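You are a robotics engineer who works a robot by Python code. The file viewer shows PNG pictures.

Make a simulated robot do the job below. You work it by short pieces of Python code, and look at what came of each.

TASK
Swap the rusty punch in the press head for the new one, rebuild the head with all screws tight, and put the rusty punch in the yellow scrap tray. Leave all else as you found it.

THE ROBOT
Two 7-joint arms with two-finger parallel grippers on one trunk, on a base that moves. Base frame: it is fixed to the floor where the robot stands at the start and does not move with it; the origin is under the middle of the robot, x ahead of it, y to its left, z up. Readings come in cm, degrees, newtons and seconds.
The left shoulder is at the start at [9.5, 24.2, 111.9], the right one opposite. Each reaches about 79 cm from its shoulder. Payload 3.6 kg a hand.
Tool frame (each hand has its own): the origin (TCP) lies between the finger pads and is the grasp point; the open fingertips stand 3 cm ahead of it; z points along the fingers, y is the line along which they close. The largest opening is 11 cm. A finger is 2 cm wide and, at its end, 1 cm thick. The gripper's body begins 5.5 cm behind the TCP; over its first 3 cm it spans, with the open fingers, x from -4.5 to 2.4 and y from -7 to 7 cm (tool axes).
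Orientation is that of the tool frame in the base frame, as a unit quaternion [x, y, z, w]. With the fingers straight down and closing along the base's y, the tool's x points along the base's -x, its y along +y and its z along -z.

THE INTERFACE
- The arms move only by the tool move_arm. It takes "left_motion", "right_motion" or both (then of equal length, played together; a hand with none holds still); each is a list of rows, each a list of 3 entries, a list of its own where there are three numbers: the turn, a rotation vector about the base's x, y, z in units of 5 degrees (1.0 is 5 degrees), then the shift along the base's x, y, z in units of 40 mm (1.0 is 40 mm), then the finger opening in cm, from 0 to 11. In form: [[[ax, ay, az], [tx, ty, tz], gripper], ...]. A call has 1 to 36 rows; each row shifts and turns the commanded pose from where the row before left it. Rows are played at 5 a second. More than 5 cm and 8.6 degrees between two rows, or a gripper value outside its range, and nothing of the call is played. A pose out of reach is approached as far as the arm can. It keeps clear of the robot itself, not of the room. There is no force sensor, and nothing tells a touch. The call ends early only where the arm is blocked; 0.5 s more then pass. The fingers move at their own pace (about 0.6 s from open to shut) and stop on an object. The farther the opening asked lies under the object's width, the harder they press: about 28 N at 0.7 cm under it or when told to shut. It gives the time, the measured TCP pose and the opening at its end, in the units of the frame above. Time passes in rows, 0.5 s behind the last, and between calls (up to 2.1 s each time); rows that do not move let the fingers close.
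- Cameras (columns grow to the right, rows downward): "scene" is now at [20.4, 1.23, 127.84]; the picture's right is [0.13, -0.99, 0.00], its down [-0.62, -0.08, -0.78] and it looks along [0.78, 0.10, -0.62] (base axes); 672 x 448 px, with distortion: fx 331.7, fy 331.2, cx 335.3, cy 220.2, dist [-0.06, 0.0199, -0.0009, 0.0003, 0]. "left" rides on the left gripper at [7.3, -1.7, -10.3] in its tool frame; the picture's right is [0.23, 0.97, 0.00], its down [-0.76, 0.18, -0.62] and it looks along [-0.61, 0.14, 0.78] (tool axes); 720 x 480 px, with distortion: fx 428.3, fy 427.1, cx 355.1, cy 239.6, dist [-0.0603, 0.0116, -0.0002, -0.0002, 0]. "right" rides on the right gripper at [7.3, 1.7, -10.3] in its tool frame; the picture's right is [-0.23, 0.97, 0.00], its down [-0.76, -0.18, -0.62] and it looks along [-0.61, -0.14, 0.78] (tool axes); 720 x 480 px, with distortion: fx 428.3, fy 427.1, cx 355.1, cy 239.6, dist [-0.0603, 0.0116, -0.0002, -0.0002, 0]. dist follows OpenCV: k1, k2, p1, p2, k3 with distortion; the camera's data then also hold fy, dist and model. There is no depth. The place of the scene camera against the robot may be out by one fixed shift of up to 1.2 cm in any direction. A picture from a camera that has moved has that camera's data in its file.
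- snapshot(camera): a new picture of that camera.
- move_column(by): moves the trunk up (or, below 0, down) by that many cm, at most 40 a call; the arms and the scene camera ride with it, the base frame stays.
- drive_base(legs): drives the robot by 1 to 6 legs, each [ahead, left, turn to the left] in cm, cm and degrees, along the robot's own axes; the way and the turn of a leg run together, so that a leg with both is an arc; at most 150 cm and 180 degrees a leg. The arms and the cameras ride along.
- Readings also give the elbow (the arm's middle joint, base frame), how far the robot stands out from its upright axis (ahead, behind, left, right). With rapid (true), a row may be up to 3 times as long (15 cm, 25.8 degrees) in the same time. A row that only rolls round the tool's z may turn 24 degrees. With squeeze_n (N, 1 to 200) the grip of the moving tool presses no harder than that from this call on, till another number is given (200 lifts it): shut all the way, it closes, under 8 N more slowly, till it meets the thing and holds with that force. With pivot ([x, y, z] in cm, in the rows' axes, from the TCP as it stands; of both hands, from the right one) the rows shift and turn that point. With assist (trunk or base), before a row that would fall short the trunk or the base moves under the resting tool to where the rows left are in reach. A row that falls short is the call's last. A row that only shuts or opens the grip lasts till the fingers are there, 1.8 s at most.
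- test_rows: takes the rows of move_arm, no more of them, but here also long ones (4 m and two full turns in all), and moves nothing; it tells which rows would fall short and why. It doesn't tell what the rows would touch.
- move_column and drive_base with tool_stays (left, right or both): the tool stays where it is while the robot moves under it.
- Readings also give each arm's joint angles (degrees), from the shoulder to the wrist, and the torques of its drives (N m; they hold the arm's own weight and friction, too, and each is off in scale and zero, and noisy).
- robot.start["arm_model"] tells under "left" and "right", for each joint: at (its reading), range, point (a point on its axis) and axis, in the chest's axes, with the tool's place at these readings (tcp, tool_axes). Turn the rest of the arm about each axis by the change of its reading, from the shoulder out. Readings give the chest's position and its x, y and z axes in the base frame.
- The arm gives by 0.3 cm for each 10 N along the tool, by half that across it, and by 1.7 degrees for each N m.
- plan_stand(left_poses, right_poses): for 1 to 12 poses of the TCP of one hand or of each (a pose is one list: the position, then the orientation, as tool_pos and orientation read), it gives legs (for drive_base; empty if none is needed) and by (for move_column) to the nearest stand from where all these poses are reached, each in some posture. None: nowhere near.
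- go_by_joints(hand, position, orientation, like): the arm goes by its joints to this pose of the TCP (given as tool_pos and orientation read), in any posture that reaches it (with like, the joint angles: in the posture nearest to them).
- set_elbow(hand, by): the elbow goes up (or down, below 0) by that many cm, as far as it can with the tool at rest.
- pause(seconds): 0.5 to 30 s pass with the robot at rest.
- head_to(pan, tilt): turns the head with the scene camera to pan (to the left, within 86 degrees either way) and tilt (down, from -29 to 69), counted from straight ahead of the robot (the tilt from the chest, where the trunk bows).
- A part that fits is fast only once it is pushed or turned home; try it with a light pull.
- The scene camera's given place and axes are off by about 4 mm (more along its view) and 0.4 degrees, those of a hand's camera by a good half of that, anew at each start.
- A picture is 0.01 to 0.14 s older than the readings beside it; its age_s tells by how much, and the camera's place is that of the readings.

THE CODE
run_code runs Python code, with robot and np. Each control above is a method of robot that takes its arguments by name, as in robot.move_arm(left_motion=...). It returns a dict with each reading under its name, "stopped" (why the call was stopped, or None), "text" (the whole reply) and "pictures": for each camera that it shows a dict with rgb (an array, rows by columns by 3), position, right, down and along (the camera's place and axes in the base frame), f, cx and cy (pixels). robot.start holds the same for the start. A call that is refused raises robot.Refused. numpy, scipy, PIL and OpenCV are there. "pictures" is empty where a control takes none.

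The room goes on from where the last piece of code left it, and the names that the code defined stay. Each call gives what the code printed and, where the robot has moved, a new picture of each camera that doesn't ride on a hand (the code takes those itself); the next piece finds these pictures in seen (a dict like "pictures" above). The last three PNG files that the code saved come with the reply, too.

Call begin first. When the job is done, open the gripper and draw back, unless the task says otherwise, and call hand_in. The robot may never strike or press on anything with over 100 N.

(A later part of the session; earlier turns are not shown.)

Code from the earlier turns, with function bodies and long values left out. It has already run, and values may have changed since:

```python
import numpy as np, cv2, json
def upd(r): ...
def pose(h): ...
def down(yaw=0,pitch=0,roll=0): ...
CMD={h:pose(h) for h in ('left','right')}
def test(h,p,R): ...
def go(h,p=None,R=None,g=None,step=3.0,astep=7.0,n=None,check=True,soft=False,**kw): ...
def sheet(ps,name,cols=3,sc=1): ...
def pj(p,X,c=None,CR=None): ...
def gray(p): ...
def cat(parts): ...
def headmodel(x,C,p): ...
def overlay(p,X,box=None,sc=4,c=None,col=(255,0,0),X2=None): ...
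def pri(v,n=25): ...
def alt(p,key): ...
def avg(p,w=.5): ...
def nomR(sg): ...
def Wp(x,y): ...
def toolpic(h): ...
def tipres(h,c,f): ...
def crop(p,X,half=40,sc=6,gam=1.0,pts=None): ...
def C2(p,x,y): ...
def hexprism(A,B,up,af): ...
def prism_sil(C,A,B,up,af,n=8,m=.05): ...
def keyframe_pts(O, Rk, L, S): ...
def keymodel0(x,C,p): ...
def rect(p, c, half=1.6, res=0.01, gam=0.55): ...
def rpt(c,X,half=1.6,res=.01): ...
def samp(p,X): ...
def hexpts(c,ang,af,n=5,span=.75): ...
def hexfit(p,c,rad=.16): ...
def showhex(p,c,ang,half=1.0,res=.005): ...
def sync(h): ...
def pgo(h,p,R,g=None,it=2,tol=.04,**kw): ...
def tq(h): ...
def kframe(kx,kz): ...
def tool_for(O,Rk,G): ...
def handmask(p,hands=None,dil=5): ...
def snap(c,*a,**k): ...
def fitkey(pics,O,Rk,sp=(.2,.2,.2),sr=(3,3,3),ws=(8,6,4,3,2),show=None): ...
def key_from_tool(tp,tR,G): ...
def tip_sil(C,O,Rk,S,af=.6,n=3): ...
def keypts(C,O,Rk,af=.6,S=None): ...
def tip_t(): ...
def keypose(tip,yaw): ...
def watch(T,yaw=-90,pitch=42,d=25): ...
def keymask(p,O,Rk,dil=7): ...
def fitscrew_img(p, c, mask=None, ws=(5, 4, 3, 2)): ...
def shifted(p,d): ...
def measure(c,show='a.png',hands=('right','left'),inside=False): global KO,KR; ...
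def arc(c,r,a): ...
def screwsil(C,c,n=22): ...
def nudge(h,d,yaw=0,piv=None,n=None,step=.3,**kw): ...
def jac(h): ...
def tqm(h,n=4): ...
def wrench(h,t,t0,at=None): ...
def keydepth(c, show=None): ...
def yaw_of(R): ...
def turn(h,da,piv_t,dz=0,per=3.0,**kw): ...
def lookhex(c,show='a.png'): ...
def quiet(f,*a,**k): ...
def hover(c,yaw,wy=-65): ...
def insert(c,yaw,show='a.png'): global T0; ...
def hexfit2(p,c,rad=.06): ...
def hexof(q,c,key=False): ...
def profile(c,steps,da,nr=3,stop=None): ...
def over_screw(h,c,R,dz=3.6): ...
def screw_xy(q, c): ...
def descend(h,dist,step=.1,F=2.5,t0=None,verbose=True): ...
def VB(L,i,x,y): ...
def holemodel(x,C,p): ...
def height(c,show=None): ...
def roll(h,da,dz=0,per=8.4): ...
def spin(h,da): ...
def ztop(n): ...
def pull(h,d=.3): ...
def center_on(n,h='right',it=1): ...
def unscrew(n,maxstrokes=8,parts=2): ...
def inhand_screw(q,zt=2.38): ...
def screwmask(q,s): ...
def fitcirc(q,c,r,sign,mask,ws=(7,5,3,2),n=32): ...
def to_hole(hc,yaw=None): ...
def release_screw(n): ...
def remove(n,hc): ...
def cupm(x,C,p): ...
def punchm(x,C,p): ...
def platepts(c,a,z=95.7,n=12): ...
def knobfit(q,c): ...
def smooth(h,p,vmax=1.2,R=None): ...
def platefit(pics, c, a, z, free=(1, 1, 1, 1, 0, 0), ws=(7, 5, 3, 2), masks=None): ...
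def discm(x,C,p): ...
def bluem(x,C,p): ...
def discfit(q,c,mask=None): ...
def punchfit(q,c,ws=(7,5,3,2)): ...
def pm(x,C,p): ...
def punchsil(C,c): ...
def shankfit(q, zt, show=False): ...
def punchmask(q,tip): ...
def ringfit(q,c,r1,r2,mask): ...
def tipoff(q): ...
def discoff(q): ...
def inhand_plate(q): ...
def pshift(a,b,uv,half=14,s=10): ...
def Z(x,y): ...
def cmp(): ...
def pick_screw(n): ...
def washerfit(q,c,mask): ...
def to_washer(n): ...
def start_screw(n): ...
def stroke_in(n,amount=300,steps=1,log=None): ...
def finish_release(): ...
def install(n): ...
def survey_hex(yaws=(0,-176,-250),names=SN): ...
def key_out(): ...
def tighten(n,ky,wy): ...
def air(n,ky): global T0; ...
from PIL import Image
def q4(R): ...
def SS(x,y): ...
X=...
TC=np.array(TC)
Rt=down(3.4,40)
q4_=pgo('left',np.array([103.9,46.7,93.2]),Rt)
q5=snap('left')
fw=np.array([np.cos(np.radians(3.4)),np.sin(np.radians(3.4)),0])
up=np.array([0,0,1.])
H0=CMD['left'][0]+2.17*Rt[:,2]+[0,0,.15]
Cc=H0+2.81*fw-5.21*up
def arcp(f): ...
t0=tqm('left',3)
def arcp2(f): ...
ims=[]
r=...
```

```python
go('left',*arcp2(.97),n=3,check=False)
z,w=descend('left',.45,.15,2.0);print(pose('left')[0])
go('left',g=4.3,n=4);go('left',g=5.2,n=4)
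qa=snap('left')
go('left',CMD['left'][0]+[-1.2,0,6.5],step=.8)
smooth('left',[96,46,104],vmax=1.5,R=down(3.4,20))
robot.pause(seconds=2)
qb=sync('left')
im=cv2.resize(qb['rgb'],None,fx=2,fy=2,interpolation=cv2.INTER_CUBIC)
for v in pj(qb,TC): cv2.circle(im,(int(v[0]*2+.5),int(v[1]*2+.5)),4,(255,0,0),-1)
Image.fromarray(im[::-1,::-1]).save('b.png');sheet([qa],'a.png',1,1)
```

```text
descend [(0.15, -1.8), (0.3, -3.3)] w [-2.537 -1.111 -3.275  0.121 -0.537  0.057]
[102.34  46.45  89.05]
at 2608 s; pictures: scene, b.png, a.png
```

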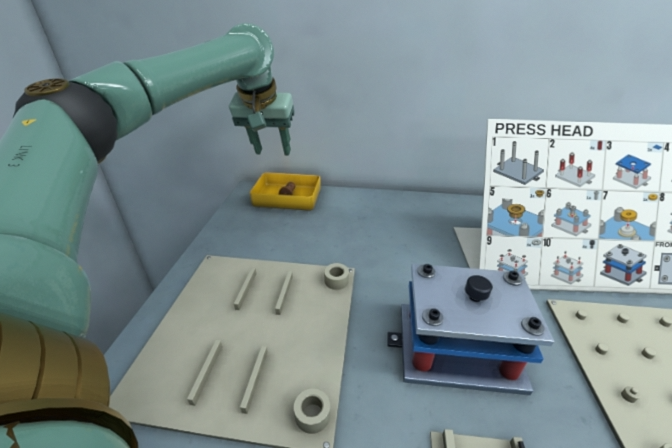

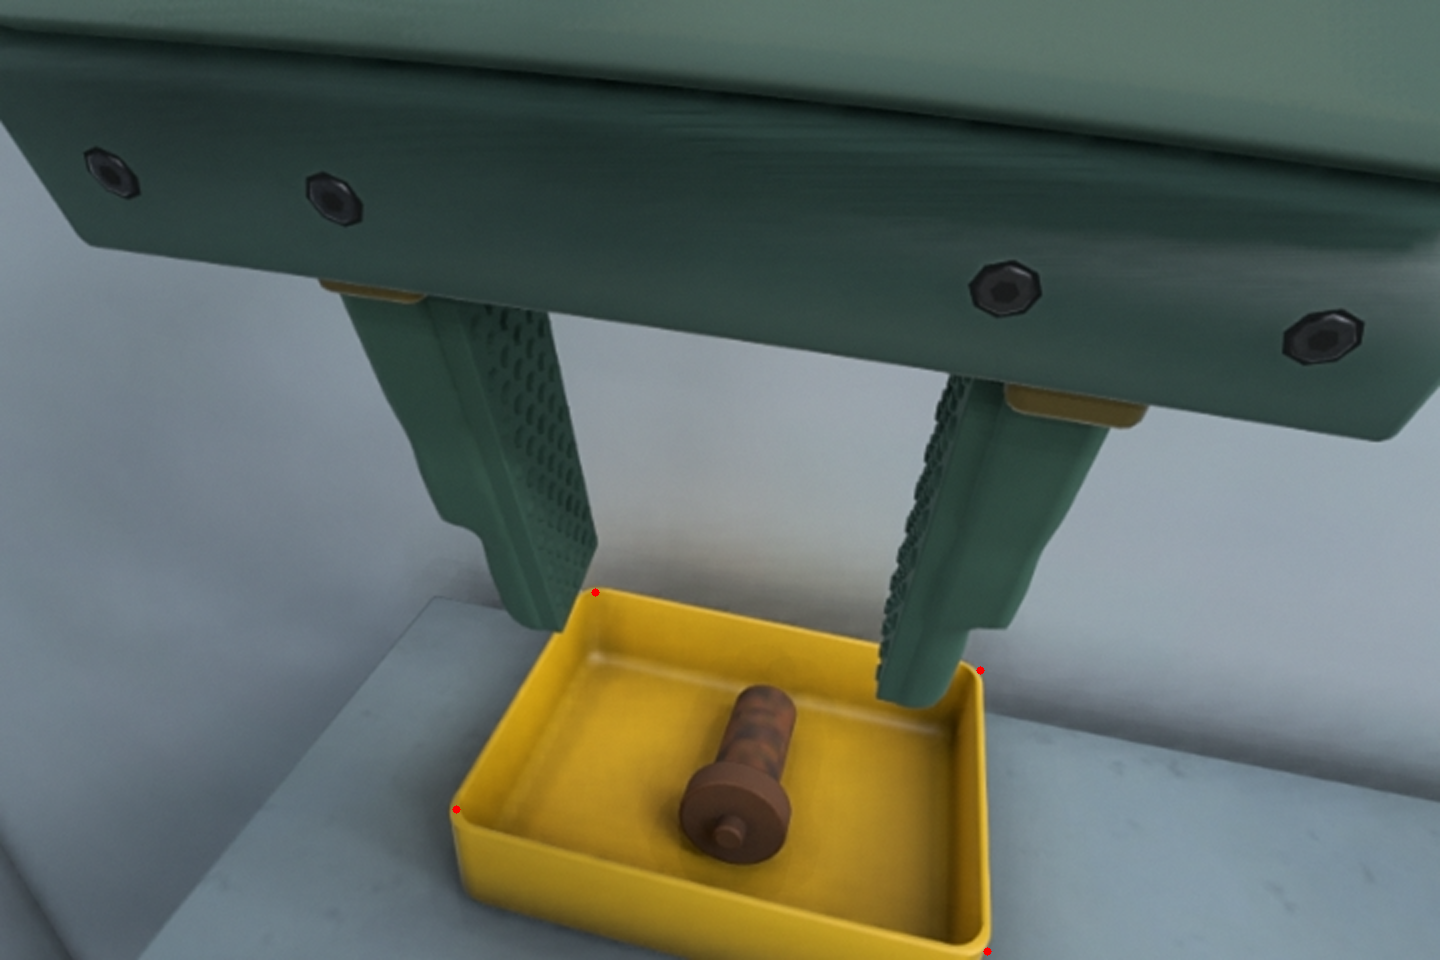

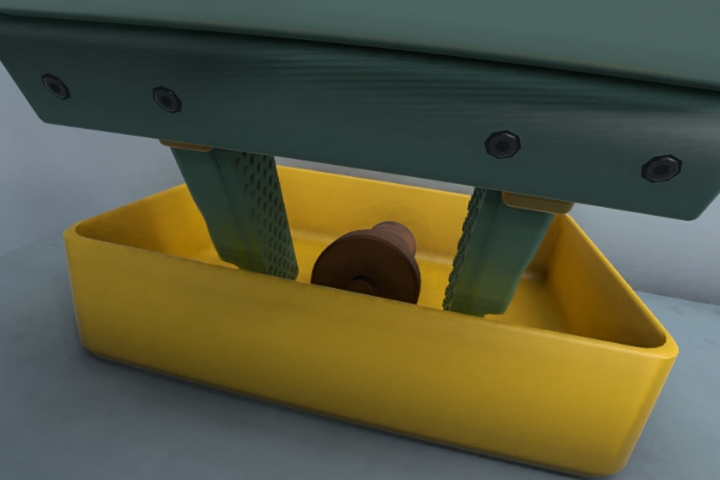

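```python
smooth('left',[70,42,112],vmax=3,R=down(-10))
go('left',[62,36,112],down(-20),g=8,squeeze_n=200);go('right',g=8,n=3)
r=robot.drive_base(legs=[[0,0,36]],tool_stays='left');upd(r);print(r['stopped'],r['robot x, y, heading'])
for h in('left','right'): CMD[h]=pose(h)
r=robot.drive_base(legs=[[-12,-20,0]]);upd(r);print(r['stopped'],r['robot x, y, heading'],r['left_tool_pos'],r['right_tool_pos'])
for h in('left','right'): CMD[h]=pose(h)
go('left',[42,36,110],down(-20))
r=robot.head_to(pan=0,tilt=32);upd(r)
S9=snap('scene');S0=robot.start['pictures']['scene']
sheet([S0['rgb'],S9['rgb']],'a.png',2,1.4)
def cr(p,X,half=60,sc=6):
    u=pj(p,X)[0];x0,y0=int(u[0])-half,int(u[1])-half
    return cv2.resize(p['rgb'][y0:y0+2*half,x0:x0+2*half],(720,720),interpolation=cv2.INTER_CUBIC)
X=np.array([66.4,7.8,91.])
try:
    S0['cam']='scene';sheet([cr(S0,X,58),cr(S9,X,64)],'b.png',2,1)
except Exception as e: print('crop',e)
```

```text
Traceback (most recent call last):
  File "code137", line 1, in <module>
    smooth('left',[70,42,112],vmax=3,R=down(-10))
    ~~~~~~^^^^^^^^^^^^^^^^^^^^^^^^^^^^^^^^^^^^^^^
  File "code77", line 6, in smooth
    if 'every row is in reach' not in t: raise Short(t)
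                                         ^^^^^^^^^^^^^^
Short: left hand would fall short: row 9, 10 (row 9: joint 1, 5 at its end (1 is at the shoulder); short by 1.4 cm and 1.0 degrees; another posture of the arm reaches the last pose; with assist the robot looks for a place from which the rows are in reach)
at 2608 s; pictures: scene
```

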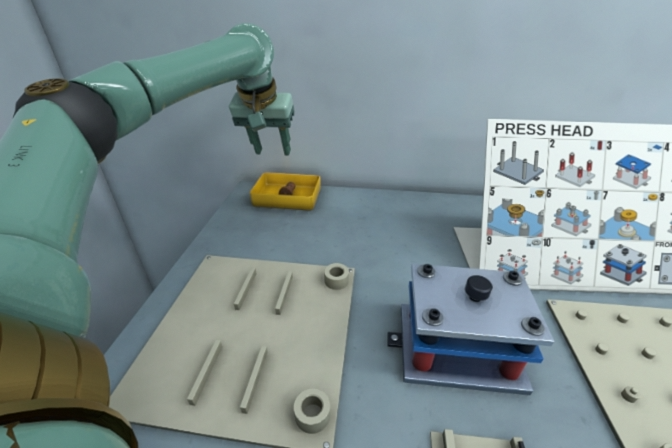

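```python
smooth('left',[72,33,110],vmax=3,R=down(0,15))
go('left',g=8,n=3,squeeze_n=200);go('right',g=8,n=3)
r=robot.drive_base(legs=[[0,0,36]],tool_stays='left');upd(r);print(r['stopped'],r['robot x, y, heading'],r['left_tool_pos'],r['right_tool_pos'])
for h in('left','right'): CMD[h]=pose(h)
```

```text
None [15.15, 24.42, 1.9] [72.01, 32.77, 109.95] [45.14, -11.97, 110.1]
at 2618 s; pictures: scene
```

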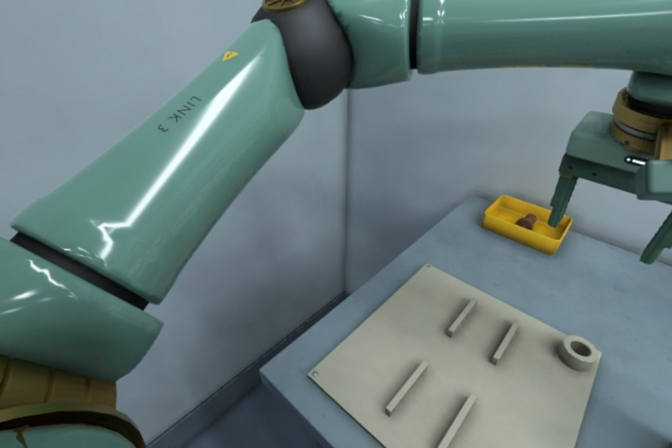

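```python
go('left',[58,54,110],down(0,5))
r=robot.drive_base(legs=[[-12,-20,0]]);upd(r);print(r['stopped'],r['robot x, y, heading'],r['left_tool_pos'],r['right_tool_pos'],r['left_width'],r['right_width'])
for h in('left','right'): CMD[h]=pose(h)
r=robot.head_to(pan=3,tilt=27);upd(r)
S9=snap('scene');S0=dict(robot.start['pictures']['scene'])
sheet([S0['rgb'],S9['rgb']],'a.png',2,1.4)
def cr(p,X,half=60):
    d=X-np.array(p['position']);z=d@np.array(p['along'])
    u=(p['cx']+p['f']*(d@np.array(p['right']))/z,p['cy']+p['f']*(d@np.array(p['down']))/z);x0,y0=int(u[0])-half,int(u[1])-half
    return cv2.resize(p['rgb'][y0:y0+2*half,x0:x0+2*half],(800,800),interpolation=cv2.INTER_CUBIC)
X=np.array([62,7.8,90.])
try: sheet([cr(S0,X,74),cr(robot.snapshot(camera='scene')['pictures']['scene'],X,78)],'b.png',2,1)
except Exception as e: print('crop',e)
```

```text
None [3.71, 4.4, 2.0] [46.78, 33.86, 110.08] [34.01, -32.46, 110.15] 8.06 7.98
at 2625 s; pictures: scene, a.png, b.png
```

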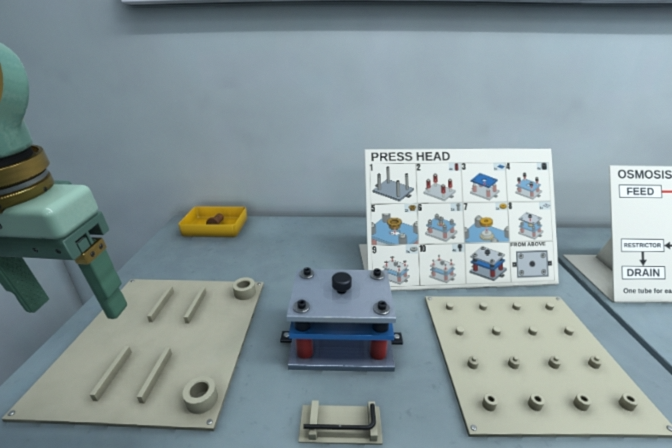

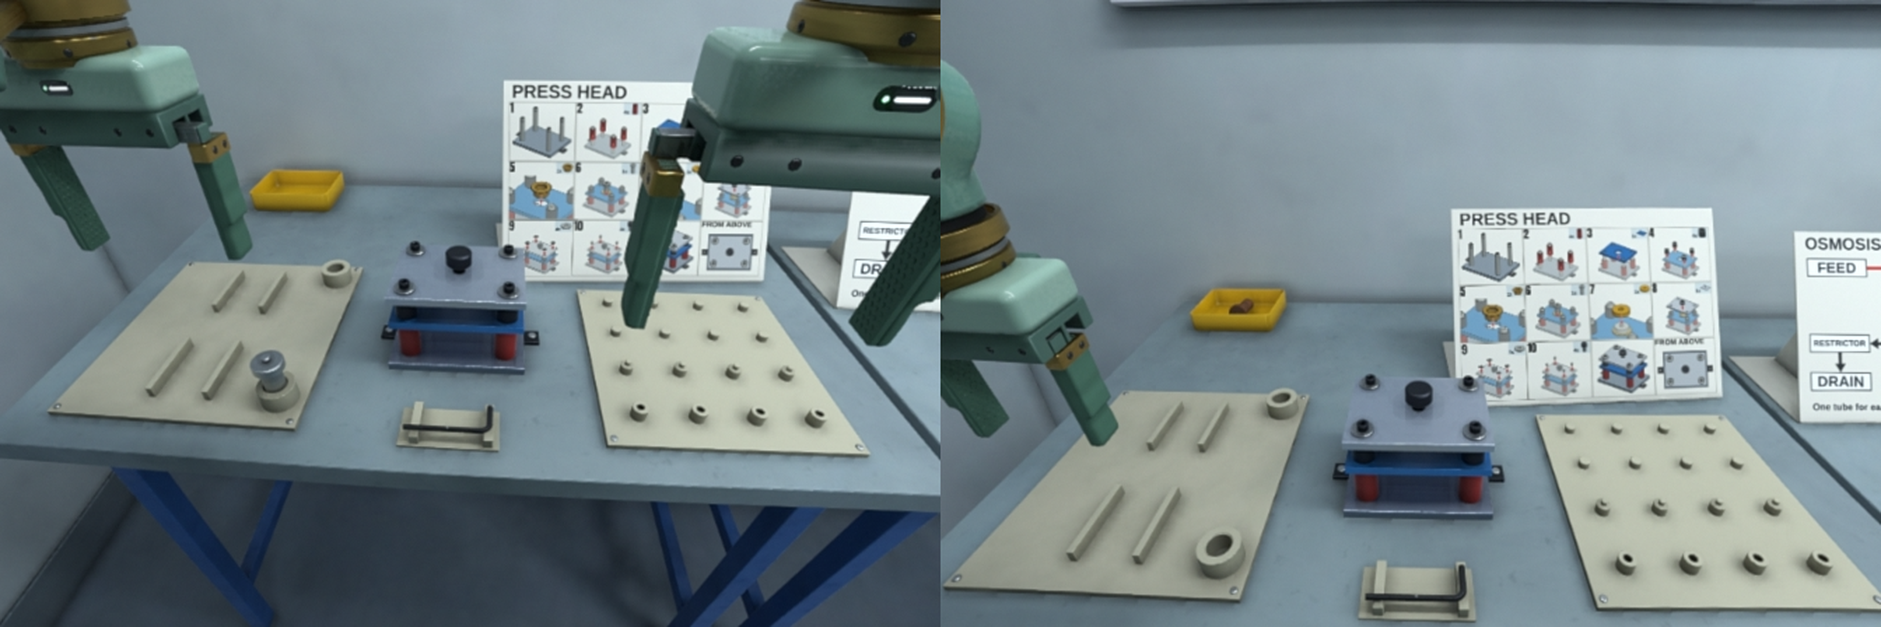

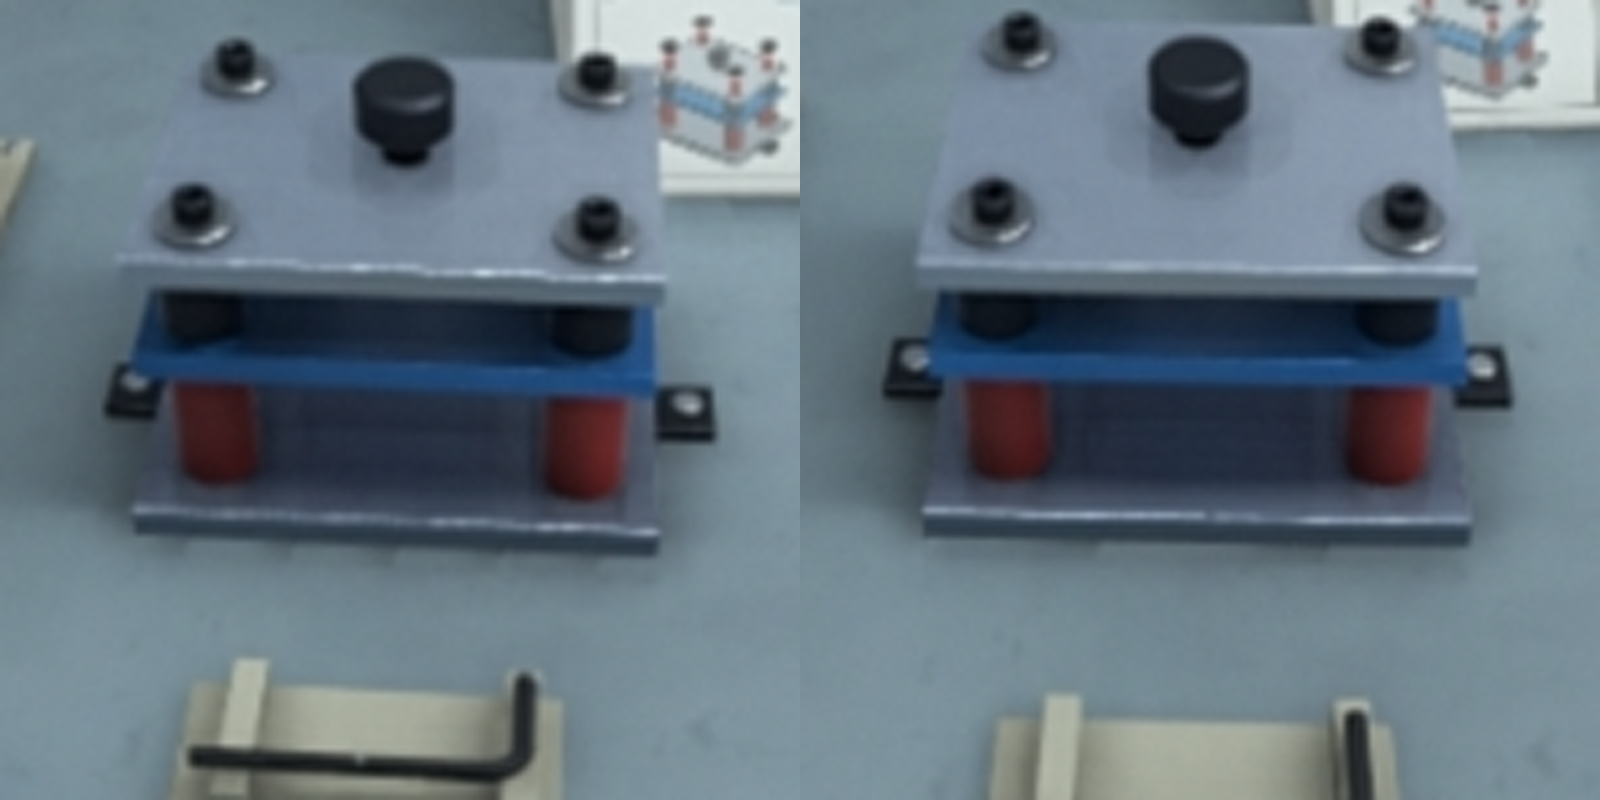

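Request:
hand_in()

```text
Handed in.
```

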